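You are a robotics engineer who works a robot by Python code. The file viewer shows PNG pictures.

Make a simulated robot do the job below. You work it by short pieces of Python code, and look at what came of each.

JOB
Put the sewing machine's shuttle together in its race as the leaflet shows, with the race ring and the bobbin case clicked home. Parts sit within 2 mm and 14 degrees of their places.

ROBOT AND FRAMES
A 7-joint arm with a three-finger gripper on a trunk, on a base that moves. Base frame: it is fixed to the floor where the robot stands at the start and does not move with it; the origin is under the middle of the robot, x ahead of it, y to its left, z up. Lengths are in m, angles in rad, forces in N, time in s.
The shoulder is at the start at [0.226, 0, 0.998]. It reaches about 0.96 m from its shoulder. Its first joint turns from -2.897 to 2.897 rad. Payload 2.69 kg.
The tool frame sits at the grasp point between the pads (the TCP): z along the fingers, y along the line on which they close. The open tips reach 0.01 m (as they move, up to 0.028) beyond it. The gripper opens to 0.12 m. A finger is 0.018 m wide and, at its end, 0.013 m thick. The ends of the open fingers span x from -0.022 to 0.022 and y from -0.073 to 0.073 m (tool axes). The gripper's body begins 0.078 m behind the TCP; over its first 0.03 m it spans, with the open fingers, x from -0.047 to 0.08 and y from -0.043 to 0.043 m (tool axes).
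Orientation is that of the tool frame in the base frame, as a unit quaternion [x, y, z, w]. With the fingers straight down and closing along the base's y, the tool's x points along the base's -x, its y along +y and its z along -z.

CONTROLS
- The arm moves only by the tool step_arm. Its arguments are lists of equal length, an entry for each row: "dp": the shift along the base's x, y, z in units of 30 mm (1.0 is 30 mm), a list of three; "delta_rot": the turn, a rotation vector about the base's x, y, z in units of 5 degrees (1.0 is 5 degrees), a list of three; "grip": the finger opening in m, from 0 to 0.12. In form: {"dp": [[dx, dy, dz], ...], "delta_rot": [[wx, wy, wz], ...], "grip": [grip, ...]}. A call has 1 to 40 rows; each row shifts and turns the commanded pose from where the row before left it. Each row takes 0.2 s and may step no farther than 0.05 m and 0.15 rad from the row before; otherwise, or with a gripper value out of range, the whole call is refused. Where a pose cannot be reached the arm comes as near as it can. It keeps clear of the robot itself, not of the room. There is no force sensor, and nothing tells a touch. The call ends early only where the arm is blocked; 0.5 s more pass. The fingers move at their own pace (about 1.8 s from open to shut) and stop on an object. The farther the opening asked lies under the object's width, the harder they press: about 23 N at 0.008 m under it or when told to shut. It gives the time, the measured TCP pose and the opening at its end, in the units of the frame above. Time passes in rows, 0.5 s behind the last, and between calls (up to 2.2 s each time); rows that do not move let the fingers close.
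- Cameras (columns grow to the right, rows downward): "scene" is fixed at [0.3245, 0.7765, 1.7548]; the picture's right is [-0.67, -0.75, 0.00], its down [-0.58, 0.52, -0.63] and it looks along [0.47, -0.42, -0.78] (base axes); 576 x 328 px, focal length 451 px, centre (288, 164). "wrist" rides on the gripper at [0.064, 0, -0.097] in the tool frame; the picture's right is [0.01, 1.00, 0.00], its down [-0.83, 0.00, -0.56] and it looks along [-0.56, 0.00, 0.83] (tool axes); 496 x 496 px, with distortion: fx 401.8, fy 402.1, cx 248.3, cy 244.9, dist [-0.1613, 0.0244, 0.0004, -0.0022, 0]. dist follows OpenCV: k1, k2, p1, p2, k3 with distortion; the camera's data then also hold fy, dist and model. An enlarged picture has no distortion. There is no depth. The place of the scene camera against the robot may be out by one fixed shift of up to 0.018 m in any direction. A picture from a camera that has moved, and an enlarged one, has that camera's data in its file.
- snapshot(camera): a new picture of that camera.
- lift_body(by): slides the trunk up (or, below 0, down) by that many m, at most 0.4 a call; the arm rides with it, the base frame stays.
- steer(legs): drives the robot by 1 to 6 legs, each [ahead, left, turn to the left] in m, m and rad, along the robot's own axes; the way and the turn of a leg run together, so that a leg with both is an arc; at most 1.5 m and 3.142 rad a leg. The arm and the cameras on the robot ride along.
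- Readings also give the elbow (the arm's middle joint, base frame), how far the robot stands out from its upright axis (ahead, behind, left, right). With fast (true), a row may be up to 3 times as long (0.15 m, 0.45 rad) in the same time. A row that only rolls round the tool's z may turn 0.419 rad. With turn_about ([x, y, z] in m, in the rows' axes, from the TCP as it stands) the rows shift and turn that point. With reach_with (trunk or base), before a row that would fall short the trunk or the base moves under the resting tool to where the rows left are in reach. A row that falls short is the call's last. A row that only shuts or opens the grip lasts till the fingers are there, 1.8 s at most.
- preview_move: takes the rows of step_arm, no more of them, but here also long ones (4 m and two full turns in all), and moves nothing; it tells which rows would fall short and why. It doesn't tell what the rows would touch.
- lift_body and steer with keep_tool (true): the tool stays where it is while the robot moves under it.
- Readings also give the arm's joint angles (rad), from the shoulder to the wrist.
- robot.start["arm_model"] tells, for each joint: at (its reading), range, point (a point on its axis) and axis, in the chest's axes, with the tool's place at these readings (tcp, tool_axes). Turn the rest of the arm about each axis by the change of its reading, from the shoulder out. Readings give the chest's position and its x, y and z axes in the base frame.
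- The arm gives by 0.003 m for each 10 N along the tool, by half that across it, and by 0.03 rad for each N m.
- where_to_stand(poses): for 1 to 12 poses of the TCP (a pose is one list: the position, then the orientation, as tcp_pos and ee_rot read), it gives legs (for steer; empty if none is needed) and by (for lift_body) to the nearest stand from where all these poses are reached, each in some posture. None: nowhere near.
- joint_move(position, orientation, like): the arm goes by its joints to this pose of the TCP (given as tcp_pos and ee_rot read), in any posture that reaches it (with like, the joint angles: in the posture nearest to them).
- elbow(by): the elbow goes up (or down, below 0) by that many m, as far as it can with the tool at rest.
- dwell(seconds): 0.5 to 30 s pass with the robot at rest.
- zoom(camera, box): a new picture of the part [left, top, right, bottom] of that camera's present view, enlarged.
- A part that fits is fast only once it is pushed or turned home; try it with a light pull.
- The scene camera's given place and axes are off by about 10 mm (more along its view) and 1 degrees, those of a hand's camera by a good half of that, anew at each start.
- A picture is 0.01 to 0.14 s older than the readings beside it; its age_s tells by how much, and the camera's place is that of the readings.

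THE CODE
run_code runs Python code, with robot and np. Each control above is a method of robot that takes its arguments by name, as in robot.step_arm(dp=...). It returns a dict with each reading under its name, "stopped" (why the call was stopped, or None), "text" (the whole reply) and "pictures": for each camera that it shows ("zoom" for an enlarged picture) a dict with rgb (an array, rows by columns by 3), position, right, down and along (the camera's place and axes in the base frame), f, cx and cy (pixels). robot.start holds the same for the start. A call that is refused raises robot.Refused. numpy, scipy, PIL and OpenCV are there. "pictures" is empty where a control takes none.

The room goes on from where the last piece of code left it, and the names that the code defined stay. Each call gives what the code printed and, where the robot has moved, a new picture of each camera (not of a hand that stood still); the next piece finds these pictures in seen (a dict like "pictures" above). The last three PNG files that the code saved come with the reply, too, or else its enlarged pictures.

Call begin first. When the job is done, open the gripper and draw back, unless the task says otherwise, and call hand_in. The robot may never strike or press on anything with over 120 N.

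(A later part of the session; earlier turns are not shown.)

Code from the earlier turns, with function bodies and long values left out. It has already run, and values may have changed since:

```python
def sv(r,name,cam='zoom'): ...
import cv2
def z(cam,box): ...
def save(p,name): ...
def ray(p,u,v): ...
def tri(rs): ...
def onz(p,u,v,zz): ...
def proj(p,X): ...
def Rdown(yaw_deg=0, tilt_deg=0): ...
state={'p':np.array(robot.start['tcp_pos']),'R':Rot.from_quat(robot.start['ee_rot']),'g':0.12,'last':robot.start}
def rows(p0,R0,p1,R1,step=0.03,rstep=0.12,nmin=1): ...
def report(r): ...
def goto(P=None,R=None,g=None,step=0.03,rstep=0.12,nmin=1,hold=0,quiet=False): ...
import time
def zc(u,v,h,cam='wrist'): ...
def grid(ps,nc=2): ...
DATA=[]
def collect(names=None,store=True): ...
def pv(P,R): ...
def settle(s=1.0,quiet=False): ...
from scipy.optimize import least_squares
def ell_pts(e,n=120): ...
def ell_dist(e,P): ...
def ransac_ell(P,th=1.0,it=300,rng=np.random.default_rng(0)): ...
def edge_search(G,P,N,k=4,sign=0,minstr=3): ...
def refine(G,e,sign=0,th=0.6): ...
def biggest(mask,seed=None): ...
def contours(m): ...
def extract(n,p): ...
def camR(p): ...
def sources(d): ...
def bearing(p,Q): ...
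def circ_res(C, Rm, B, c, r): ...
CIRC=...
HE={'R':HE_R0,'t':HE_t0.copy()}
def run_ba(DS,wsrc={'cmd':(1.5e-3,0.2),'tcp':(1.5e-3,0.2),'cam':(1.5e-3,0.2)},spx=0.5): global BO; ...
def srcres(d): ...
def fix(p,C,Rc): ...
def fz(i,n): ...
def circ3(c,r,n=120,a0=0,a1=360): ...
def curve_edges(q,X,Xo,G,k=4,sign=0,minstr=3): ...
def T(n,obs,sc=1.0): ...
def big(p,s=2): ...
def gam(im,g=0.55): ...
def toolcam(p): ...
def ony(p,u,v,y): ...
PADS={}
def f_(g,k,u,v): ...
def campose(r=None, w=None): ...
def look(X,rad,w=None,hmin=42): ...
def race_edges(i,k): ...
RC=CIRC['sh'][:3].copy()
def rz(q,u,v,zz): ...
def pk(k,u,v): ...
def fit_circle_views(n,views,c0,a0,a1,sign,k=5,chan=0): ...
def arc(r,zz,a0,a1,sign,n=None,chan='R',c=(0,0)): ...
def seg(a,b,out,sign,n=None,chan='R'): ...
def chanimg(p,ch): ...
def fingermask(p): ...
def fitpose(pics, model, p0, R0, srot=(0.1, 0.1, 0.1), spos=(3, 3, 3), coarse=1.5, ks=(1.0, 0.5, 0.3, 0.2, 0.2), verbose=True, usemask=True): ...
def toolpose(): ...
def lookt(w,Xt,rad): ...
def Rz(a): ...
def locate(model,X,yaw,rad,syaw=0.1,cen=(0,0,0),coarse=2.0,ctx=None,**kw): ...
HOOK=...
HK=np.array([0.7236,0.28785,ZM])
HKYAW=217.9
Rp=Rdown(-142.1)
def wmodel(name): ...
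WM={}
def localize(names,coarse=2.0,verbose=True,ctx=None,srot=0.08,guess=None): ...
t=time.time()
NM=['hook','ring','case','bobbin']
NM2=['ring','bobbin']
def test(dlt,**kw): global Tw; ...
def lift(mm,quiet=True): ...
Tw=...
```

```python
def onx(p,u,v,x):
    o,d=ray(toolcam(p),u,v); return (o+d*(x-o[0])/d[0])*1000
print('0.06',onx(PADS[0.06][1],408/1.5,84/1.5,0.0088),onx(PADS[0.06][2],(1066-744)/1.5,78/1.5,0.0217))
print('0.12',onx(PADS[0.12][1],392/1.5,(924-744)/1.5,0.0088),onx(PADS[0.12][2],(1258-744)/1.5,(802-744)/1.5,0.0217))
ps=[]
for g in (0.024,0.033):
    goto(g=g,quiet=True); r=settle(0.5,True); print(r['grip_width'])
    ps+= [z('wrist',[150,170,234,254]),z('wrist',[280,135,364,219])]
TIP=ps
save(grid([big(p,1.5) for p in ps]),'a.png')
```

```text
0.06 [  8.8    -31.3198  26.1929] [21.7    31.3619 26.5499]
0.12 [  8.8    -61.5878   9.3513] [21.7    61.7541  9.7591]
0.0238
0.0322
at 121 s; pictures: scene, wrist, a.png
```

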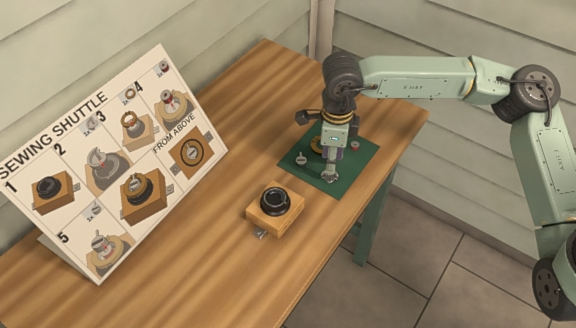

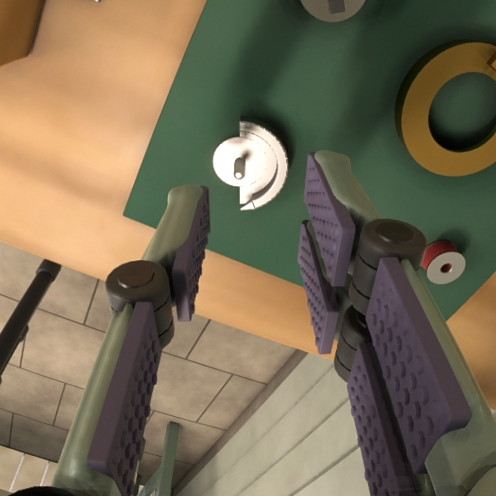

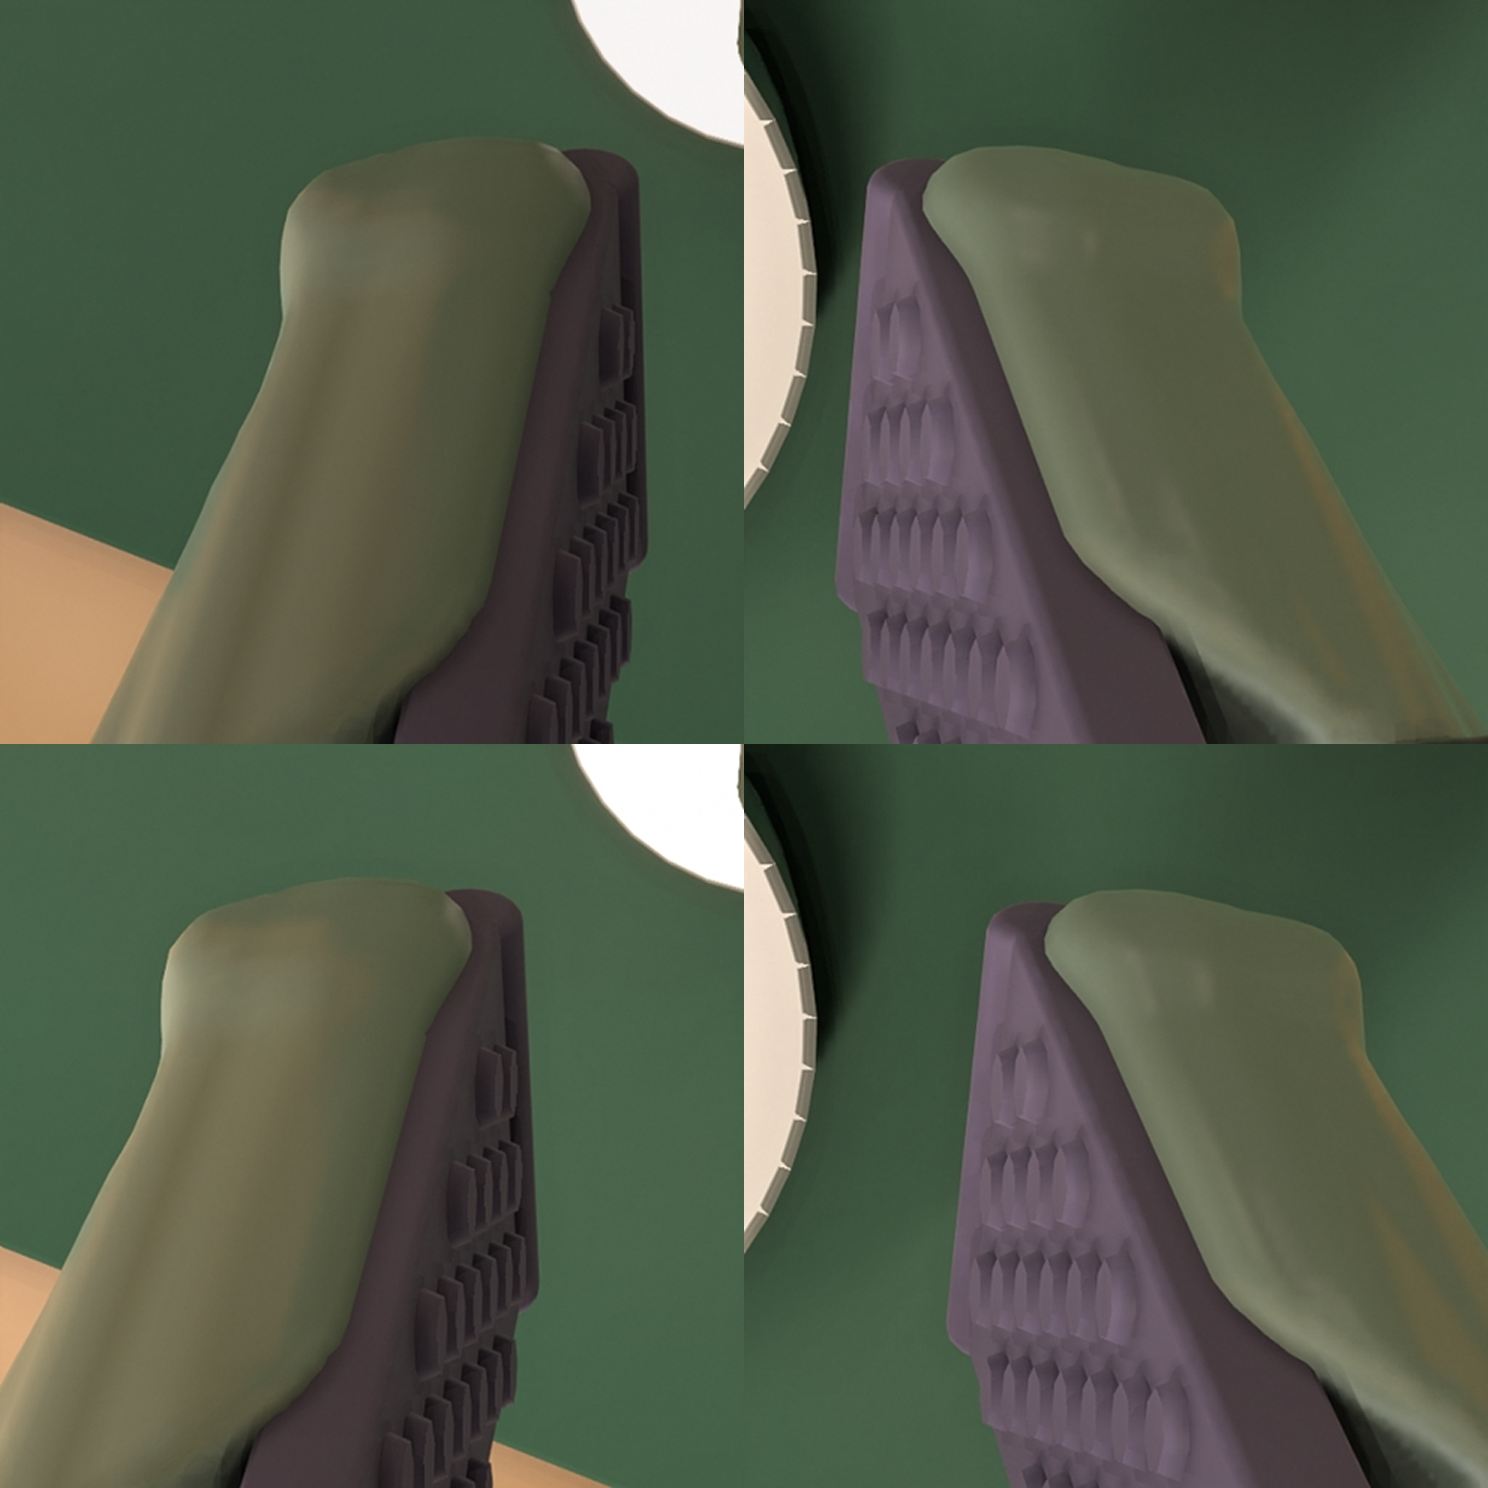

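```python
for k,(u,v),x in ((0,(588,149),0.0088),(1,(925-744,158),0.0217),(2,(468,889-744),0.0088),(3,(1045-744,902-744),0.0217)):
    print(k,onx(TIP[k],u/1.5,v/1.5,x))
print('inner edges',onx(TIP[0],638/1.5,180/1.5,0.0088),onx(TIP[1],(868-744)/1.5,190/1.5,0.0217))
print('far ends',onx(TIP[0],647/1.5,555/1.5,-0.0086),onx(TIP[1],(836-744)/1.5,590/1.5,0.0043))
# mat height from the case's lower edge
for i,(u,v) in ((8,(437,887-744)),):
    q=fz(i,'case'); c=CIRC['case']
    for zz in (0.883,0.8835,0.884): print(zz,np.linalg.norm(onz(q,u/1.5,v/1.5,zz)[:2]-c[:2]))
q=fz(8,'ring'); c=CIRC['ring']
for nm,(u,v) in (('n1',(434,87)),('n2',(501,90)),('n1t',(438,104)),('n2t',(497,106))):
    for zz in (0.883,0.884,0.889,0.890):
        X=onz(q,u/1.5,v/1.5,zz)[:2]-c[:2]; print(nm,zz,round(np.linalg.norm(X)*1000,2),round(np.degrees(np.arctan2(X[1],X[0])),1))
```

```text
0 [  8.8    -13.8747  27.4233]
1 [21.7    14.0498 27.791 ]
2 [  8.8    -18.5774  27.6297]
3 [21.7    18.6412 27.9756]
inner edges [  8.8    -11.7804  24.7826] [21.7    11.5608 24.4508]
far ends [ -8.6    -11.8071  25.2998] [ 4.3    11.7914 25.7133]
0.883 0.012395516124856626
0.8835 0.012649830385927572
0.884 0.012905209595027958
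n1 0.883 28.77 -163.4
n1 0.884 29.13 -163.8
n1 0.889 30.93 -165.6
n1 0.89 31.3 -166.0
n2 0.883 28.73 -180.0
n2 0.884 29.12 179.9
n2 0.889 31.08 179.5
n2 0.89 31.48 179.4
n1t 0.883 26.49 -163.7
n1t 0.884 26.86 -164.2
n1t 0.889 28.73 -166.1
n1t 0.89 29.11 -166.5
n2t 0.883 26.54 -179.6
n2t 0.884 26.94 -179.7
n2t 0.889 28.96 179.8
n2t 0.89 29.36 179.7
at 121 s; pictures: none, as the robot has not moved
```

```python
rng=np.random.default_rng(1)
def servo(target,names,tol=0.25,maxit=12,zt=True,guess=None):
    target=np.array(target,float); offs=[]
    for it in range(maxit):
        Tw,Rw=localize(names,verbose=False); e=(target-Tw)*1000; offs.append(Tw-state['p'])
        print(' servo',it,'err',e.round(2),'rot-cmd',np.degrees((Rw*state['R'].inv()).as_rotvec()).round(2))
        if np.hypot(e[0],e[1])<tol or it==maxit-1: break
        new=state['p']+e/1000*(1.0 if it<1 else 0.7)
        if not zt or (it>0 and abs(e[2])<1.5): new[2]=state['p'][2]
        goto(new,quiet=True,hold=1)
    return Tw,Rw
def showvis(name='a.png',s=744): save(grid([cv2.resize(v,(s,s),interpolation=cv2.INTER_AREA) for v in state['vis']]),name)
PK=HK+Rp.apply([0,0.0089,0]); PK[2]=0.935
Tw,Rw=servo(PK,['hook','ring','bobbin'],tol=0.3); showvis()
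```

```text
servo 0 err [  1.07  -1.87 -20.59] rot-cmd [ 0.09  0.17 -0.01]
 servo 1 err [0.11 0.24 0.98] rot-cmd [ 0.09  0.16 -0.  ]
at 121 s; pictures: scene, wrist, a.png
```

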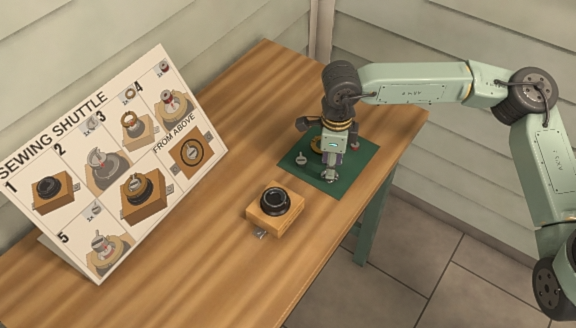

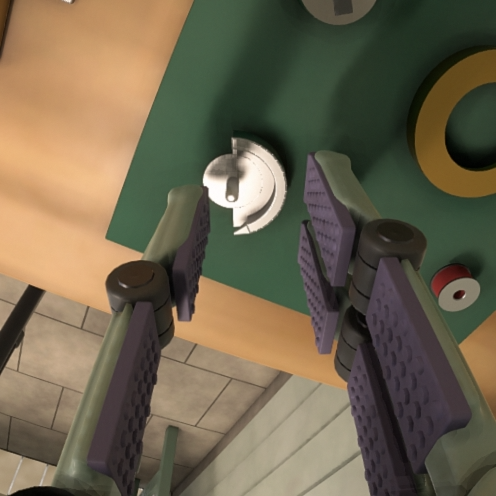

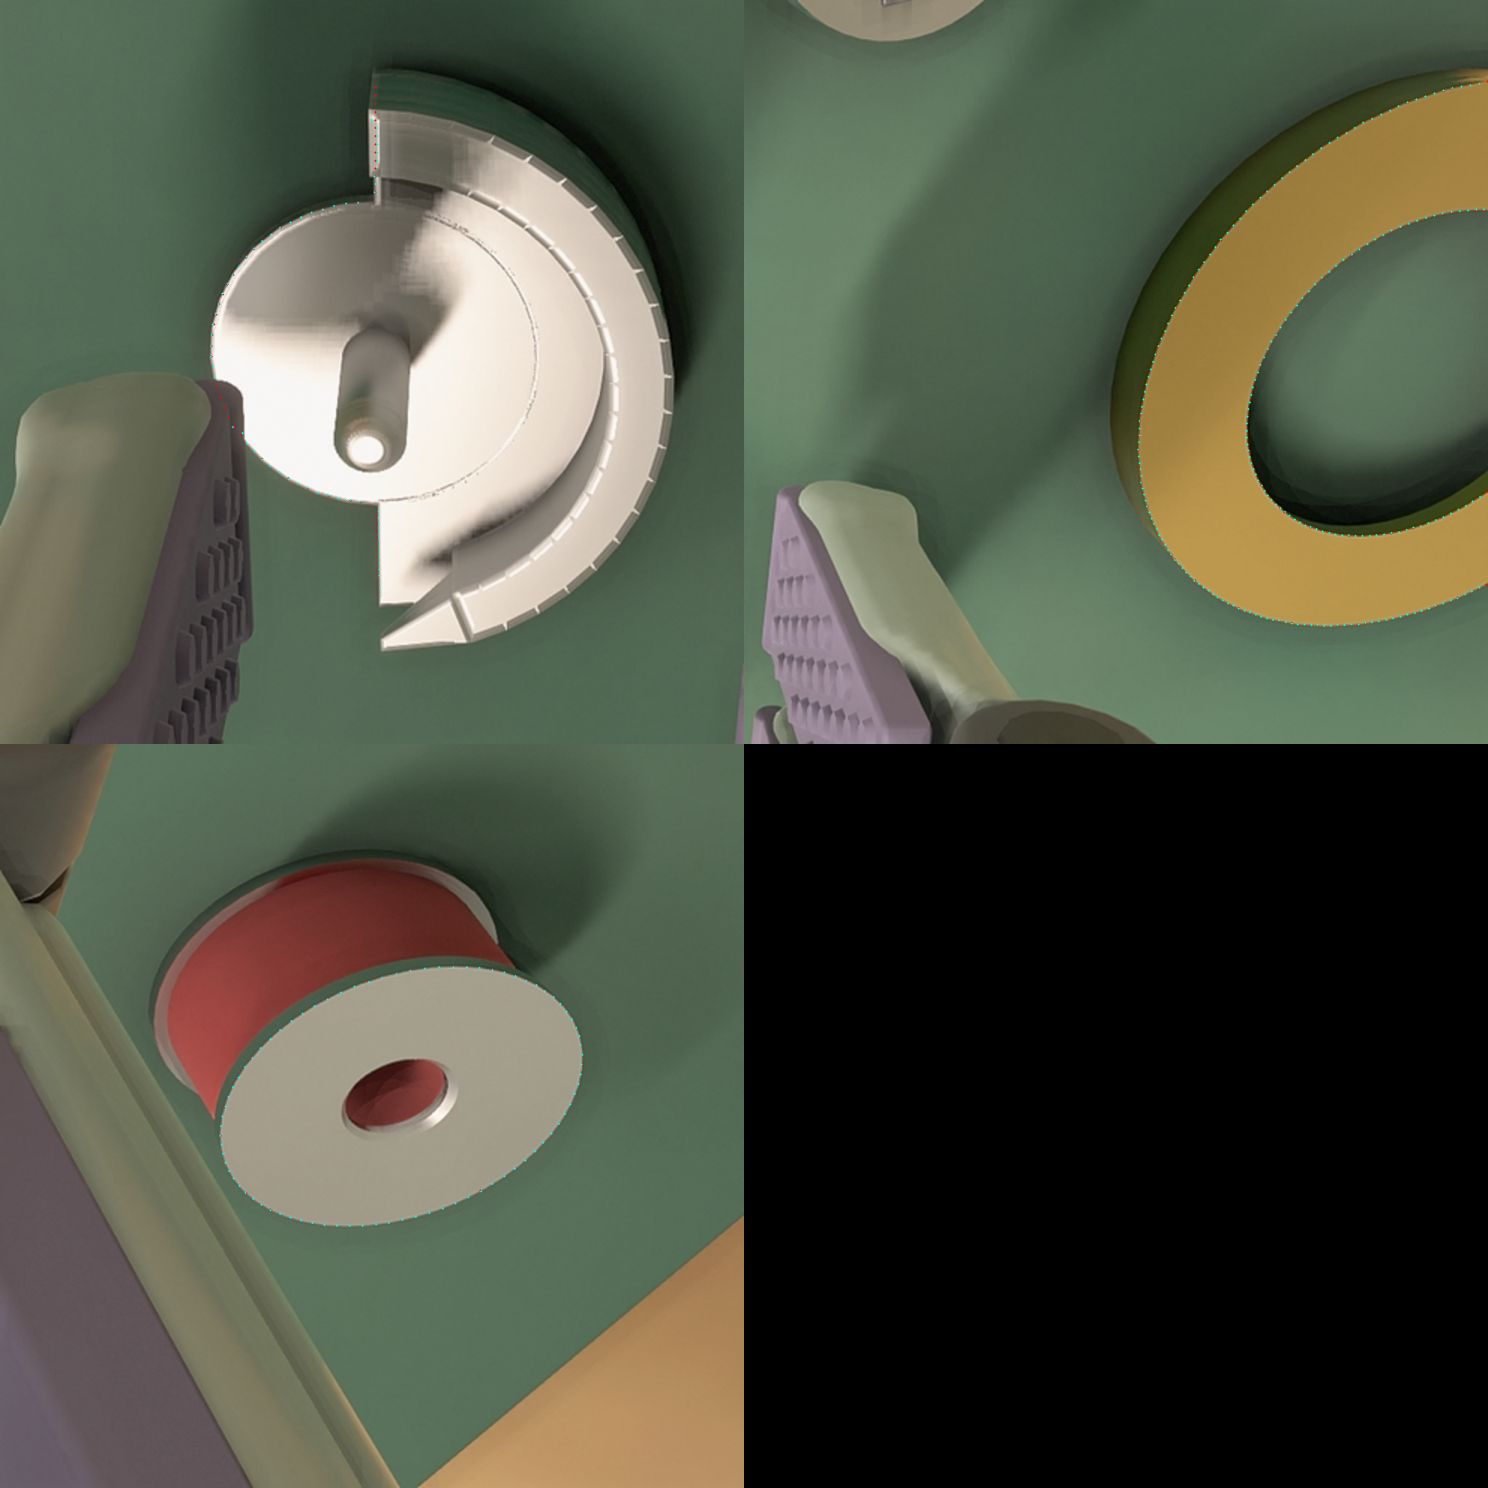

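```python
def down(mm,s=1.0):
    lift(-mm); return settle(s,True)
down(Tw[2]*1000-915.7)
Tw,Rw=localize(['hook','ring','bobbin']); print((Tw-PK)*1000); showvis()
HPRE=state['pics'][0]
```

```text
fit: n 128 inl 122 med 0.009 dx [-0.94 -0.55  0.28 -0.02 -0.01  0.01] sd [0.09 0.04 0.15 0.07 0.07 0.04]
  vis [729.43 280.8  915.35] -cmd [ 3.    1.04 -0.79] -read [1.09 0.13 0.27] rot-cmd [0.03 0.19 0.03]
[  0.3629  -0.0293 -19.6512]
at 123 s; pictures: scene, wrist, a.png
```

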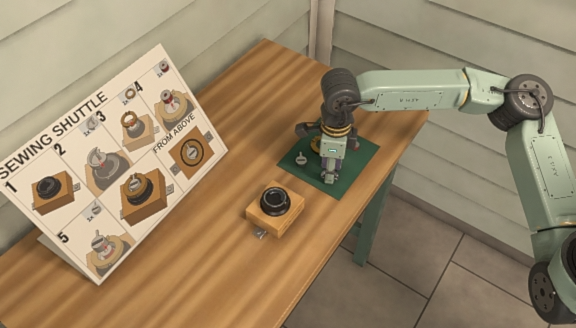

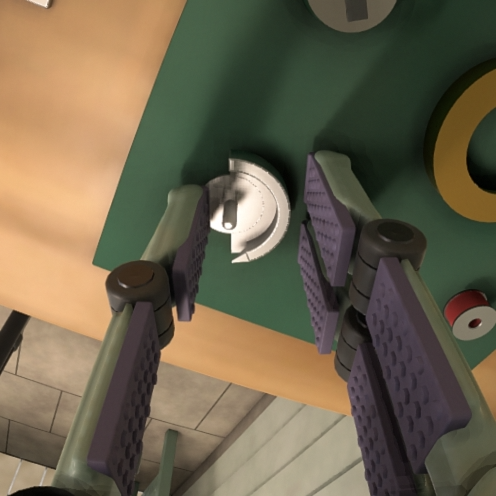

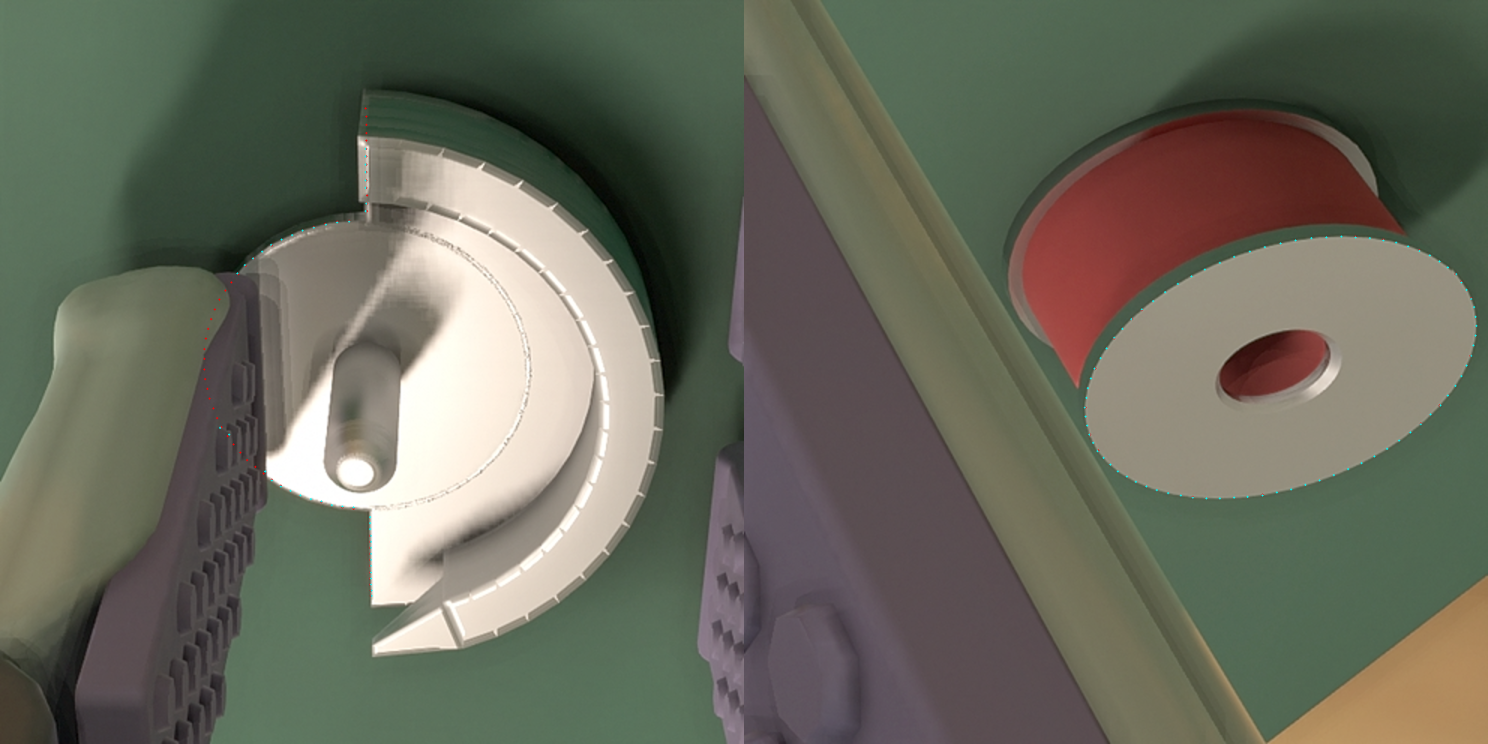

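```python
goto(g=0.026,hold=1); r=goto(g=0.018,hold=3); r=settle(0.5)
w=robot.snapshot(camera='wrist')['pictures']['wrist']
p=lookt(w,[0,-0.002,0.028],0.03); save(big(p,2),'a.png')
Tw2,Rw2=localize(['bobbin','case'])
```

```text
tcp [0.7278 0.281  0.9154] err mm [ 1.3672  1.2398 -0.7344] roterr deg [-0.04  0.11  0.02] grip 0.0258 stopped None
tcp [0.7278 0.281  0.9153] err mm [ 1.3672  1.2398 -0.8344] roterr deg [-0.04  0.11  0.02] grip 0.023 stopped None
tcp [0.7278 0.281  0.9153] err mm [ 1.3672  1.2398 -0.8344] roterr deg [-0.04  0.11  0.02] grip 0.023 stopped None
  fit: n 82 inl 82 med 0.006 dx [-0.86 -0.64  0.15 -0.   -0.    0.  ] sd [0.25 0.21 0.24 0.08 0.08 0.08]
  vis [729.41 280.69 915.19] -cmd [ 2.98  0.93 -0.95] -read [1.07 0.03 0.15] rot-cmd [0.   0.18 0.04]
at 126 s; pictures: scene, wrist, a.png
```

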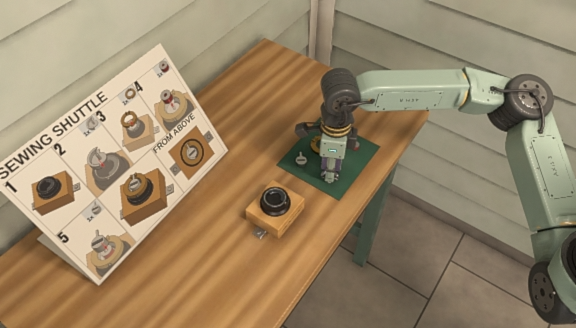

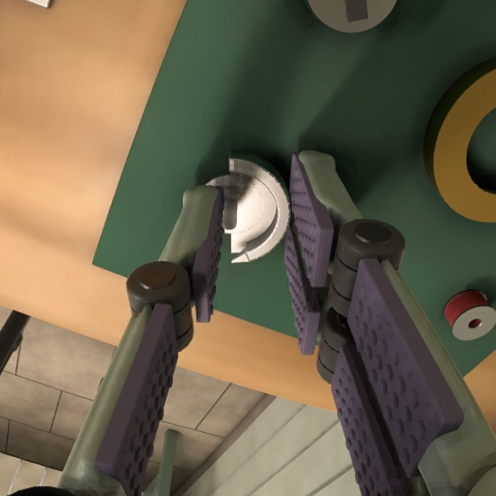

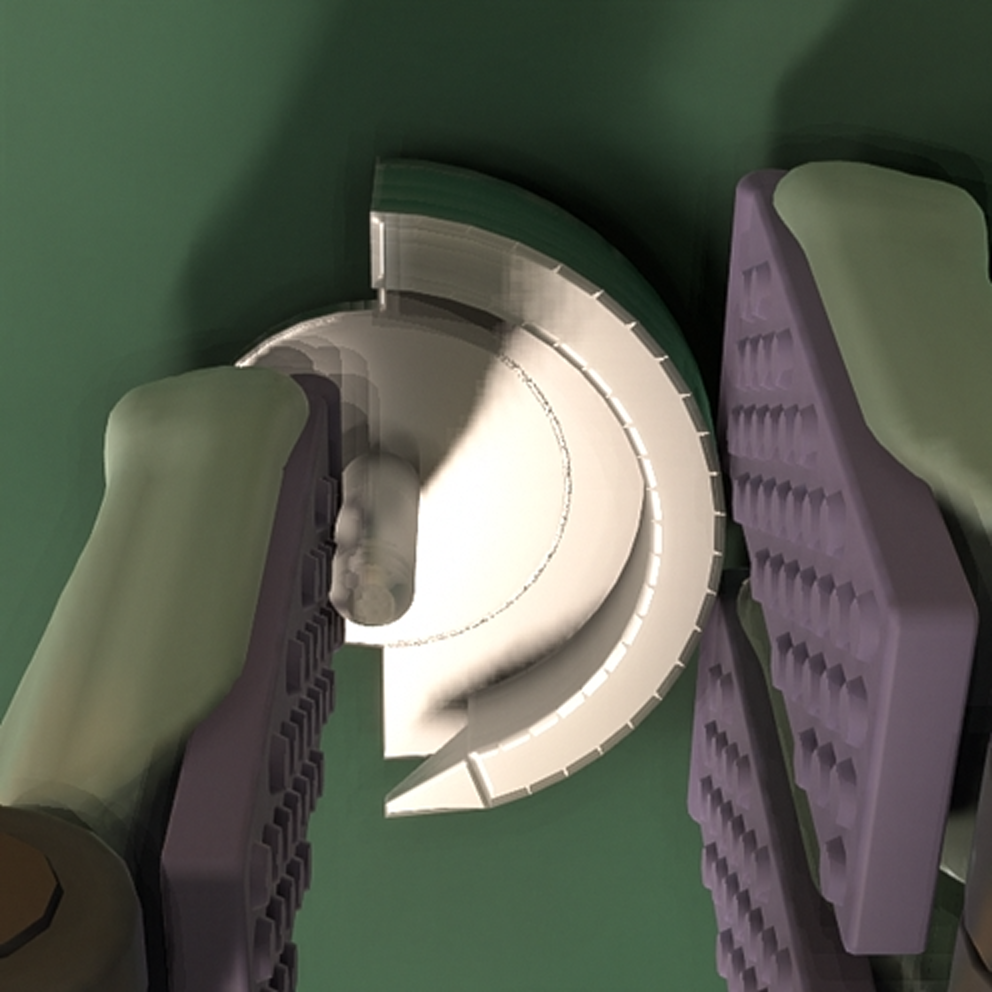

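```python
H0=p
Hp0=Rw.inv().apply(HK-Tw); HR0=Rw.inv()*Rz(HKYAW); print(Hp0*1000)
down(-22)
w=robot.snapshot(camera='wrist')['pictures']['wrist']
H1=lookt(w,[0,-0.002,0.028],0.03); print(state['last']['grip_width'],state['last']['trunk travel left (down, up)'])
def edges_overlay(a,b):
    ga=cv2.cvtColor(a['rgb'],cv2.COLOR_RGB2GRAY); gb=cv2.cvtColor(b['rgb'],cv2.COLOR_RGB2GRAY)
    return np.dstack([ga,gb,gb])
save(np.hstack([big(H1,1.5),big(edges_overlay(H0,H1),1.5)]),'a.png')
```

```text
[-0.188  -9.0672 32.0717]
0.023 [-0.578, 0.035]
at 128 s; pictures: scene, wrist, a.png
```

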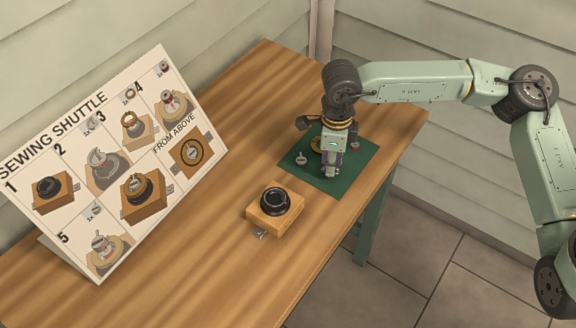

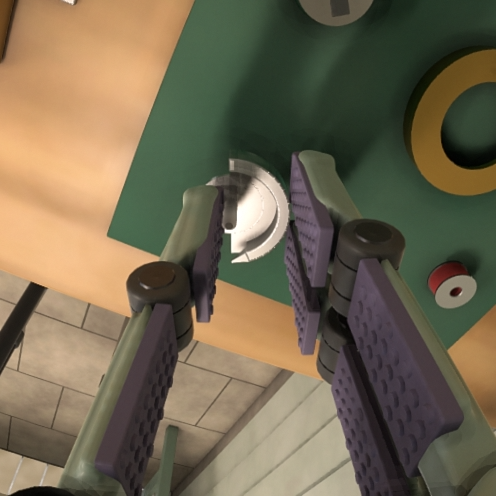

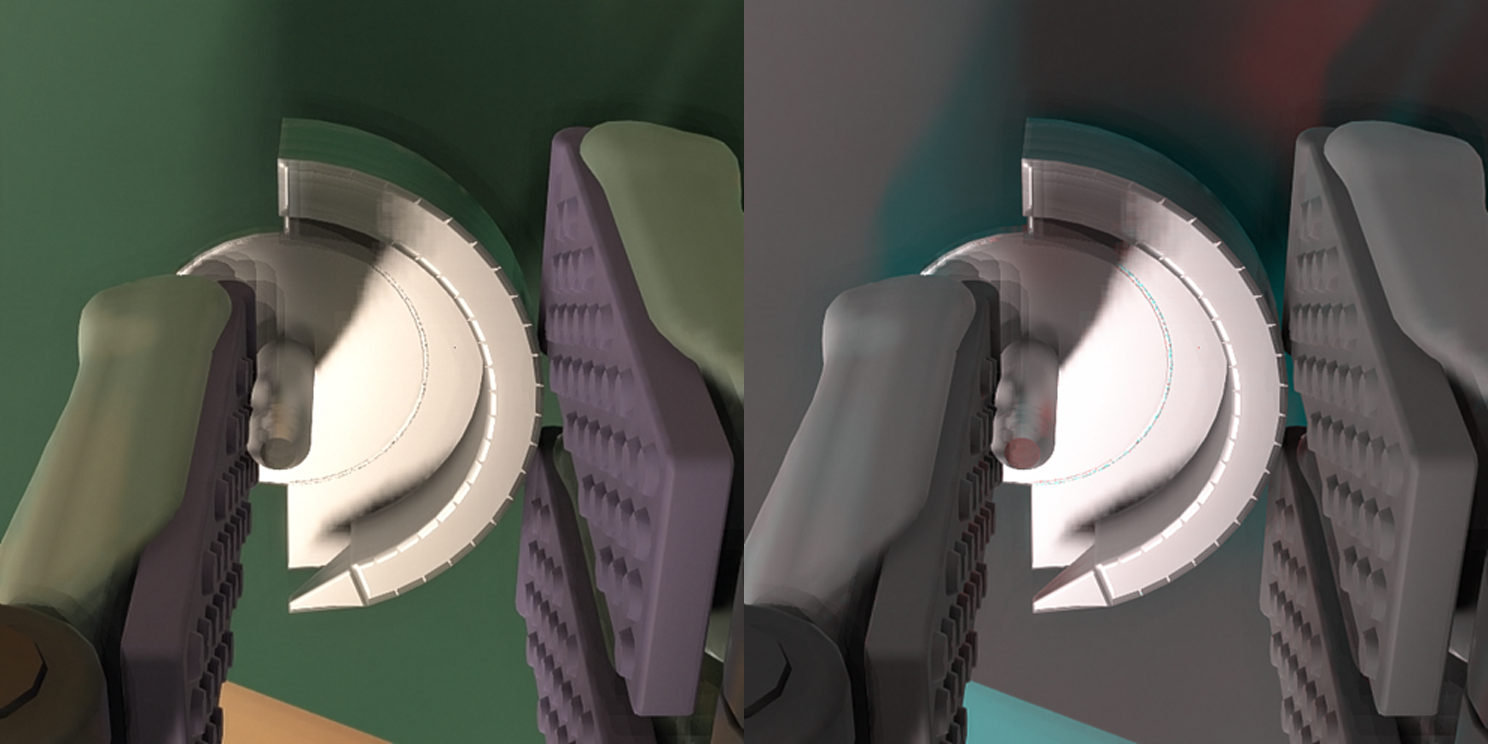

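```python
def fit_near(views,c0,half,sign,k=8,ch='R',n='race',side=0):
    c=np.array(c0,float)
    for it in range(4):
        obs=[]
        for i in views:
            q=fz(i,n); a=np.degrees(np.arctan2(*(q['position'][:2]-c[:2])[::-1]))+side
            Q,ok=curve_edges(q,circ3(c,c[3],60,a-half,a+half),circ3(c,c[3]+.001,60,a-half,a+half),chanimg(q,ch),k if it<2 else 3,sign)
            obs.append((q['position'],camR(q).as_matrix(),bearing(q,Q[ok]),q['f']))
        r=least_squares(lambda x:np.concatenate([circ_res(C,R,B,x[:3],x[3])*f for C,R,B,f in obs]),c,loss='cauchy',f_scale=0.7,x_scale=1e-4); c=r.x
    return c*1000,np.median(abs(r.fun))
q=fz(24,'race')
for zz in (0.920,0.923,0.926,0.929): print(zz,rz(q,262,72.5,zz),rz(q,95,235,zz),rz(q,425.5,235,zz),'junction',rz(q,262,112.5,zz+0.005))
vs=[10,12,13,14,15,17,18,24]
for z0,r0 in ((0.923,0.0345),(0.926,0.035)):
    print(fit_near(vs,[0.7381,0.4445,z0,r0],85,1,12))
goto(state['p']+[0,0,0.075],quiet=True)
Rr=Rdown(12.5)
PL=np.r_[RC[:2],0]-Rr.apply(Hp0*[1,1,0]); PL[2]=1.005
print(pv(PL,Rr))
goto(PL,Rr,step=0.02,rstep=0.09); r=settle(); print(r['joint angles'])
w=robot.snapshot(camera='wrist')['pictures']['wrist']
H2=lookt(w,[0,-0.002,0.028],0.03)
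save(np.hstack([big(H2,1.5),big(edges_overlay(H0,H2),1.5)]),'a.png')
```

```text
0.92 (np.float64(33.79), np.float64(-167.6)) (np.float64(34.45), np.float64(-80.2)) (np.float64(34.88), np.float64(105.8)) junction (np.float64(27.79), np.float64(-167.7))
0.923 (np.float64(34.39), np.float64(-167.5)) (np.float64(33.95), np.float64(-82.3)) (np.float64(34.28), np.float64(107.9)) junction (np.float64(28.53), np.float64(-167.5))
0.926 (np.float64(34.99), np.float64(-167.4)) (np.float64(33.5), np.float64(-84.4)) (np.float64(33.72), np.float64(110.0)) junction (np.float64(29.26), np.float64(-167.4))
0.929 (np.float64(35.6), np.float64(-167.3)) (np.float64(33.09), np.float64(-86.6)) (np.float64(33.21), np.float64(112.2)) junction (np.float64(30.0), np.float64(-167.3))
(array([738.0555, 444.485 , 920.6109,  33.9605]), np.float64(0.2927059826562892))
(array([738.0555, 444.485 , 920.611 ,  33.9605]), np.float64(0.2924339917303506))
every row is in reach
tcp [0.7397 0.455  1.0036] err mm [ 3.7749  1.6847 -1.4   ] roterr deg [-0.09 -0.24 -0.57] grip 0.023 stopped None
tcp [0.7396 0.4553 1.0036] err mm [ 3.6749  1.9847 -1.4   ] roterr deg [-0.09 -0.24 -0.33] grip 0.023 stopped None
[0.208, 1.895, -1.358, 1.237, -1.325, 1.868, -2.25]
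at 136 s; pictures: scene, wrist, a.png
```

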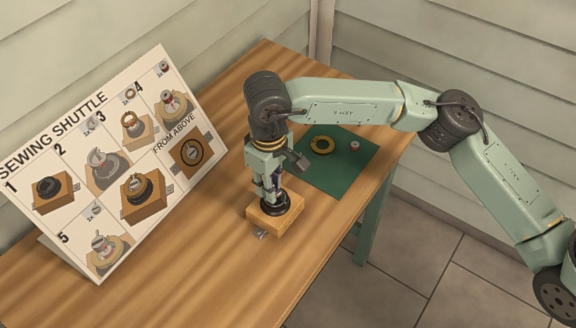

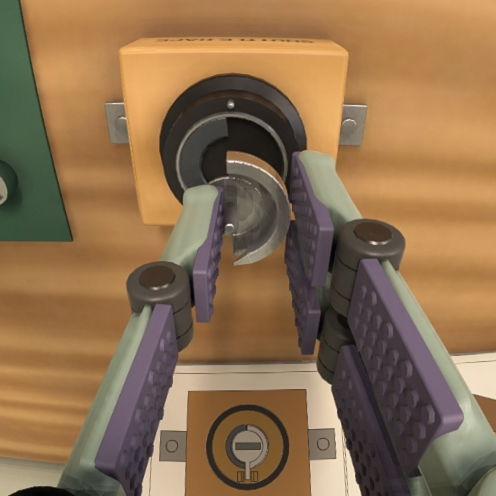

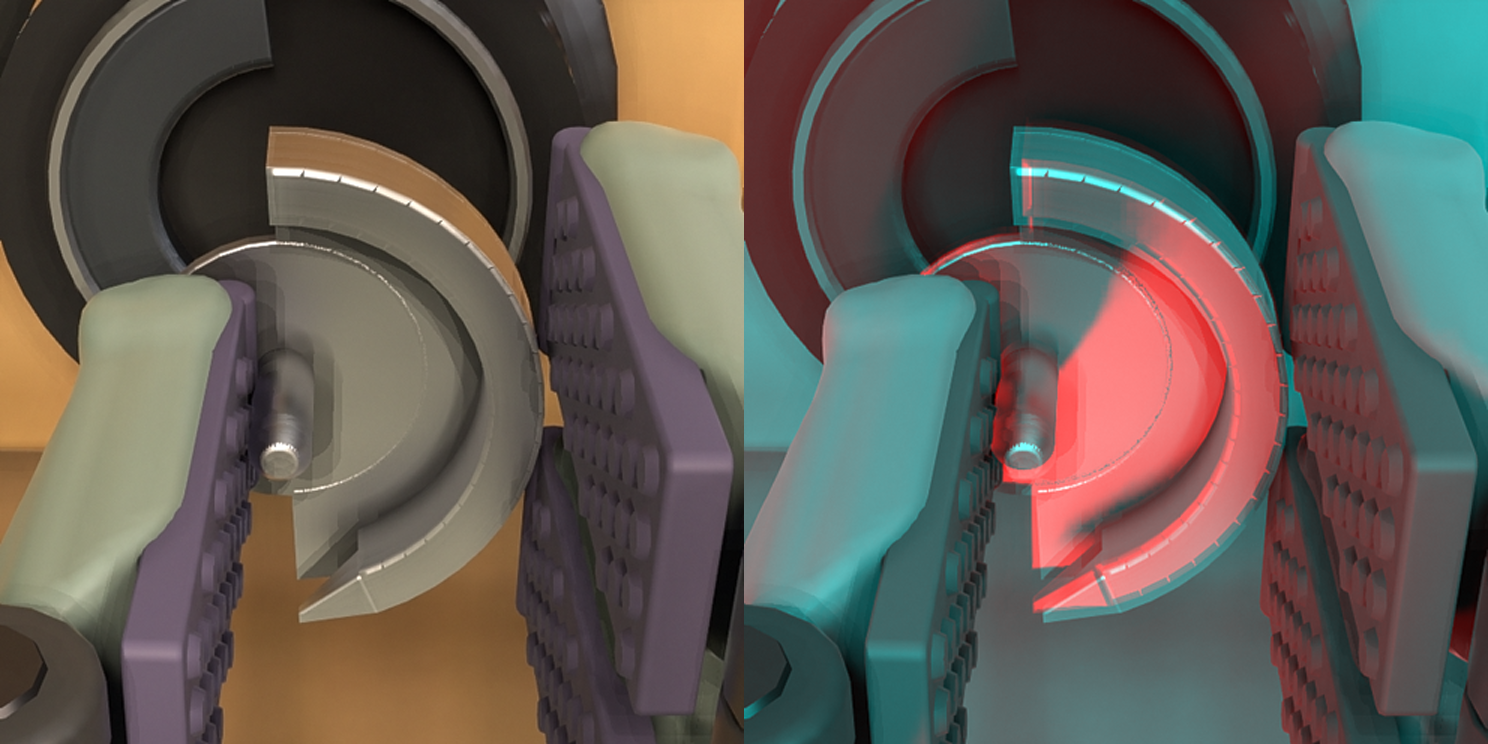

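```python
c=RC*1000
WM['race']=([arc(28.92,c[2],192.5-70,192.5+70,1,chan='RB',c=c[:2]),arc(28.92,c[2],12.5-75,12.5+75,1,c=c[:2]),arc(33.96,920.6,192.5-88,192.5+88,1,c=c[:2]),
  arc(22.87,945.0,192.5+40,192.5+200,-1,c=c[:2]),arc(21.8,945.0,192.5-150,192.5+120,1,c=c[:2])],RC-[0,0,0.008],0.040)
# check on the reference view
d=DATA[24]; Rt=d['Rc']*HE['R'].inv(); Tt=d['C']-Rt.apply(HE['t']); o=WM['race'][1]
p,R,v=fitpose([d['z']['race']],[dict(c_,X=c_['X']-o) for c_ in WM['race'][0]],Rt.inv().apply(o-Tt),Rt.inv(),srot=(0.08,)*3,coarse=1.0)
Tw,Rw=localize(['race','case']); 
# hook in hand: point features of H1 -> model
HOOKH=[arc(21.0,0.0,125,178,-1,chan='R'),arc(20.98,8.55,28,75,0,chan='RB'),arc(20.98,8.55,115,178,1,chan='RB'),arc(11.95,1.65,186,235,-1),seg((13,0,1.7),(20,0,1.7),(0,-1,0),0,chan='RB'),seg((-20.5,0,8.6),(-16.5,0,8.6),(0,-1,0),-1),seg((-21,0,0.5),(-21,0,8),(0,-1,0),-1),seg((21,0.5,1.7),(20.75,3.2,1.7),(1,0,0),0,chan='RB')]
for c_ in HOOKH[1:2]+HOOKH[4:5]+HOOKH[7:]: c_['sign']=1
Hp,HR,vh=fitpose([H2],HOOKH,Hp0+[-0.0008,0,0],HR0*Rz(2.6),srot=(1.5,1.5,2),spos=(1,1,0.5),coarse=0.6,usemask=False)
print(Hp*1000,(Rdown(0).inv()*HR).as_euler('xyz',degrees=True))
save(np.hstack([v[0],state['vis'][0]]),'a.png'); save(vh[0],'b.png')
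```

```text
fit: n 501 inl 364 med 0.033 dx [ 0.01  0.   -0.08 -0.    0.02 -0.  ] sd [0.02 0.01 0.05 0.06 0.05 0.08]
  fit: n 367 inl 236 med 0.057 dx [-0.64  0.27 -0.62  0.   -0.03 -0.  ] sd [0.03 0.02 0.09 0.06 0.05 0.08]
  vis [ 738.09  454.68 1002.69] -cmd [ 2.17  1.37 -2.31] -read [-0.53 -0.4  -0.62] rot-cmd [-0.07 -0.19 -0.27]
  fit: n 119 inl 107 med 0.025 dx [-0.03 -0.22 -0.65 -1.   -0.89  0.11] sd [0.12 0.03 0.21 0.35 0.26 0.09]
[-1.0141 -9.2827 31.4241] [-0.8509 -0.7603  2.681 ]
at 136 s; pictures: a.png, b.png
```

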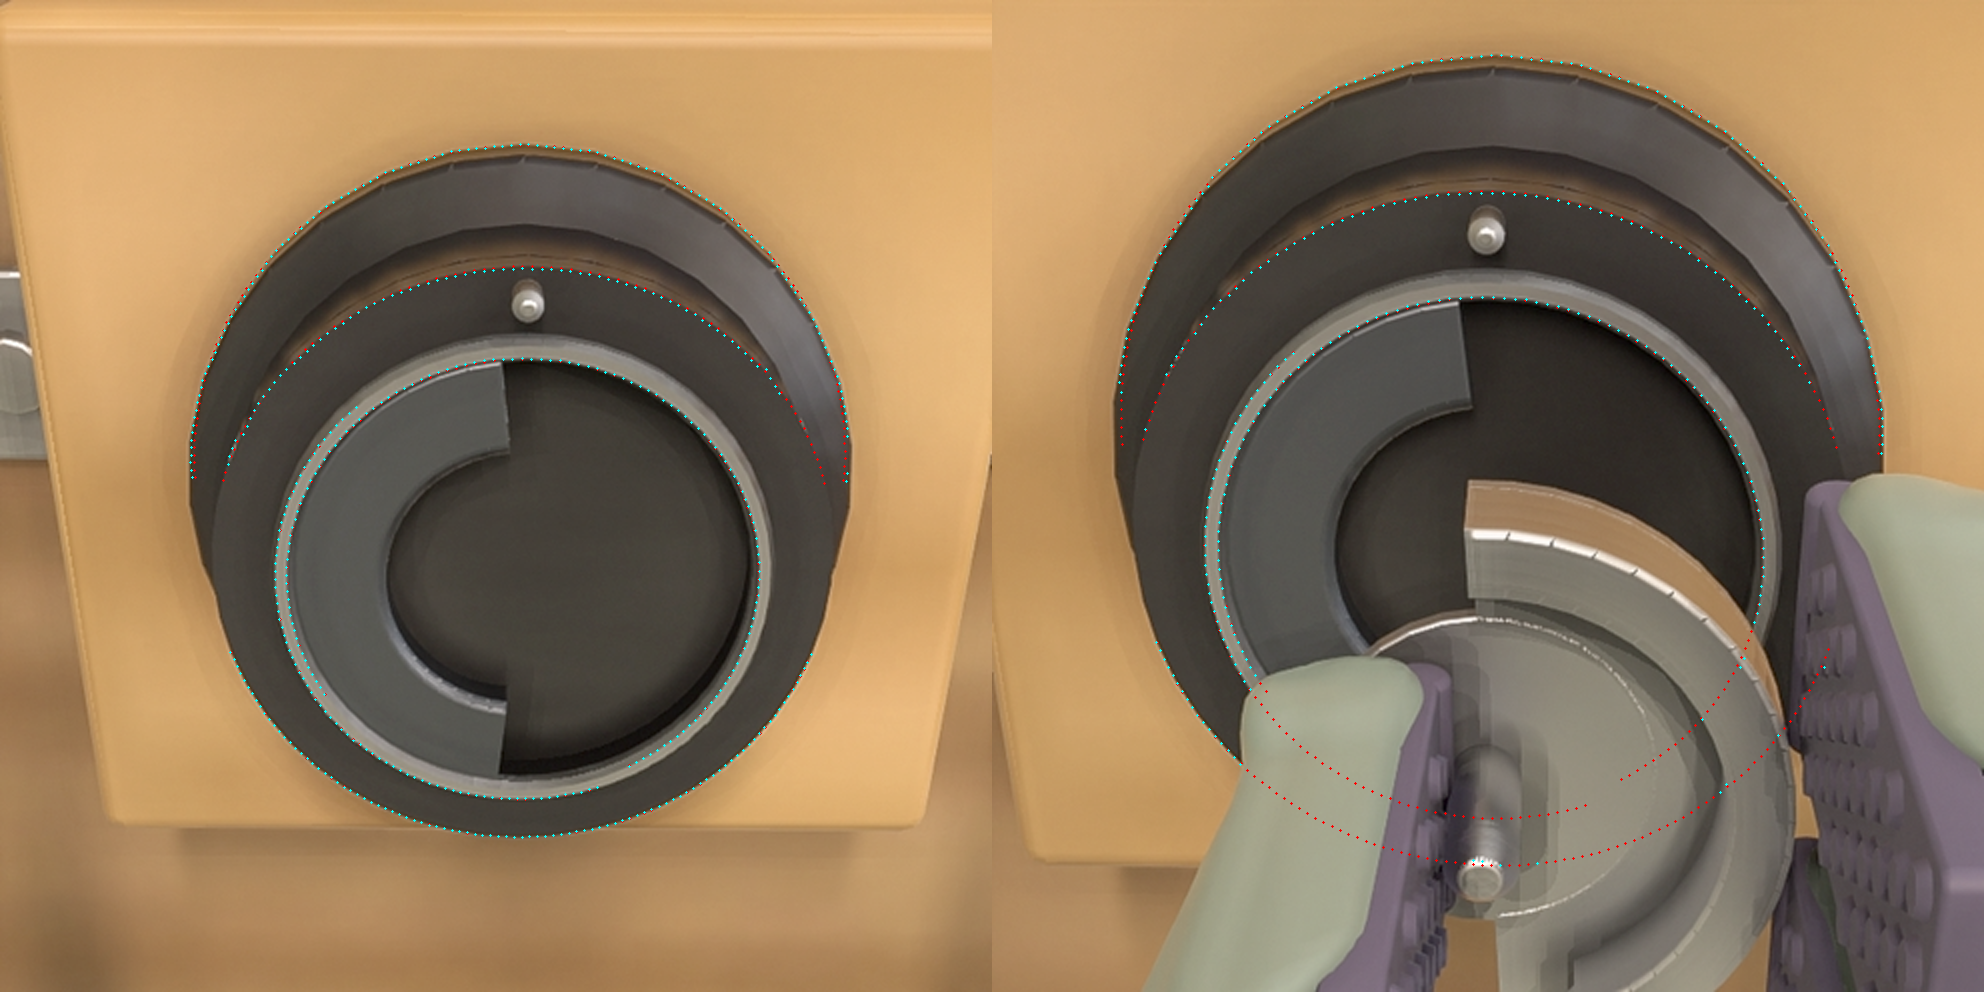

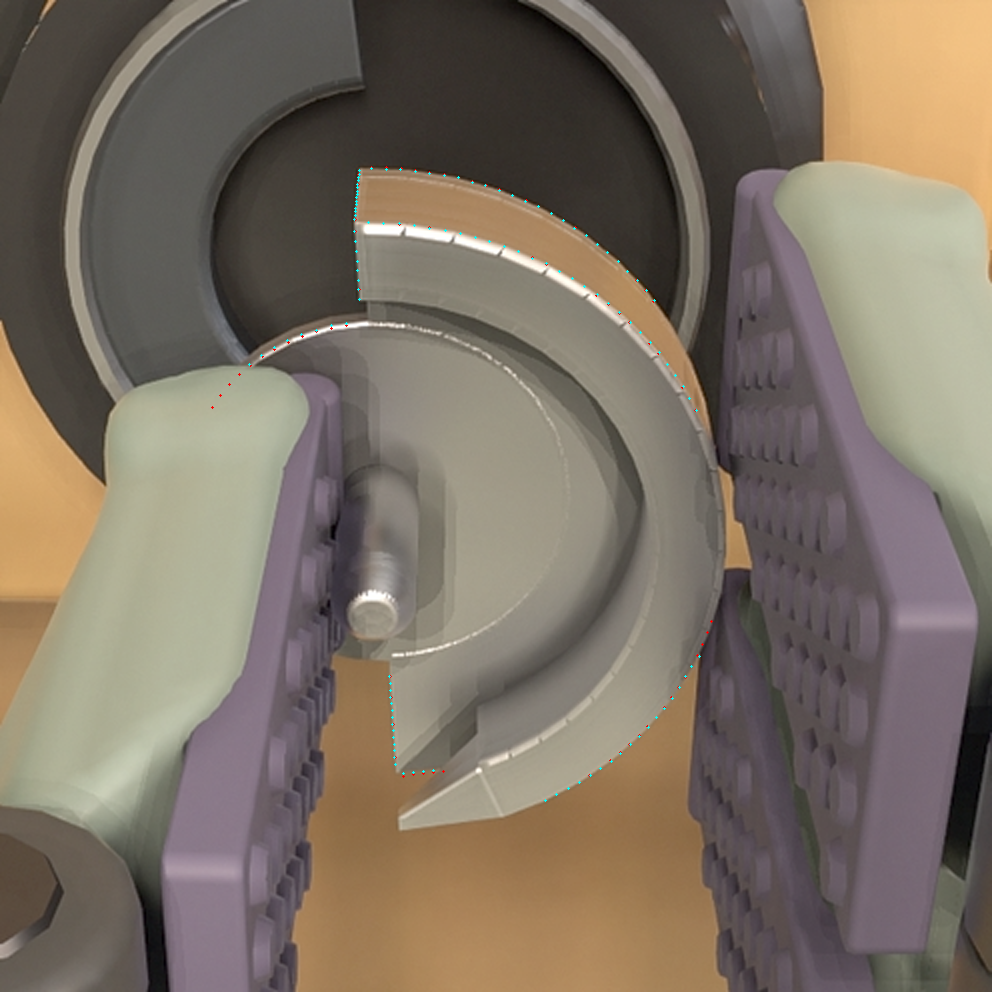

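```python
def ontz(p,u,v,zt):
    o,d=ray(toolcam(p),u,v); return (o+d*(zt/1000-o[2])/d[2])*1000
f15=lambda a:(a+.5)/1.5-.5
for nm,p,pts in (('H1',H1,[(278,453,15.2),(281,118,0),(278,159,8.55),(289,568,1.7)]),('H2',H2,[(279,461,15.2),(269,127,0),(266,168,8.55),(298,579,1.7)])):
    print(nm,[ontz(p,f15(u),f15(v),32.07-h).round(2)[:2] for u,v,h in pts])
Hp,HR,vh=fitpose([H2],HOOKH,Hp0+[-0.0008,0,0],HR0*Rz(2.6),srot=(0.1,0.1,2),spos=(1,1,0.05),coarse=0.6,usemask=False)
print(Hp*1000,(Rdown(0).inv()*HR).as_euler('xyz',degrees=True))
im=big(gam(H1['rgb'],0.6),2).copy()
for c_ in HOOKH+[arc(1.3,15.2,0,360,0)]:
    for P in proj(toolcam(H1),HR0.apply(c_['X'])+Hp0): cv2.circle(im,tuple(int(round(v*2+0.5)) for v in P),1,(255,0,0),-1)
save(np.hstack([im,vh[0]]),'a.png')
```

```text
H1 [array([-0.69, -9.22]), array([20.44, -9.35]), array([20.53, -9.24]), array([-21.12,  -9.  ])]
H2 [array([-1.41, -9.16]), array([ 19.7 , -10.29]), array([ 19.82, -10.13]), array([-22.32,  -8.19])]
  fit: n 121 inl 66 med 0.069 dx [-0.11 -0.17 -0.02 -0.03 -0.09 -0.03] sd [0.04 0.03 0.05 0.1  0.09 0.09]
[-1.0993 -9.2409 32.0518] [0.1135 0.0361 2.5383]
at 136 s; pictures: a.png
```

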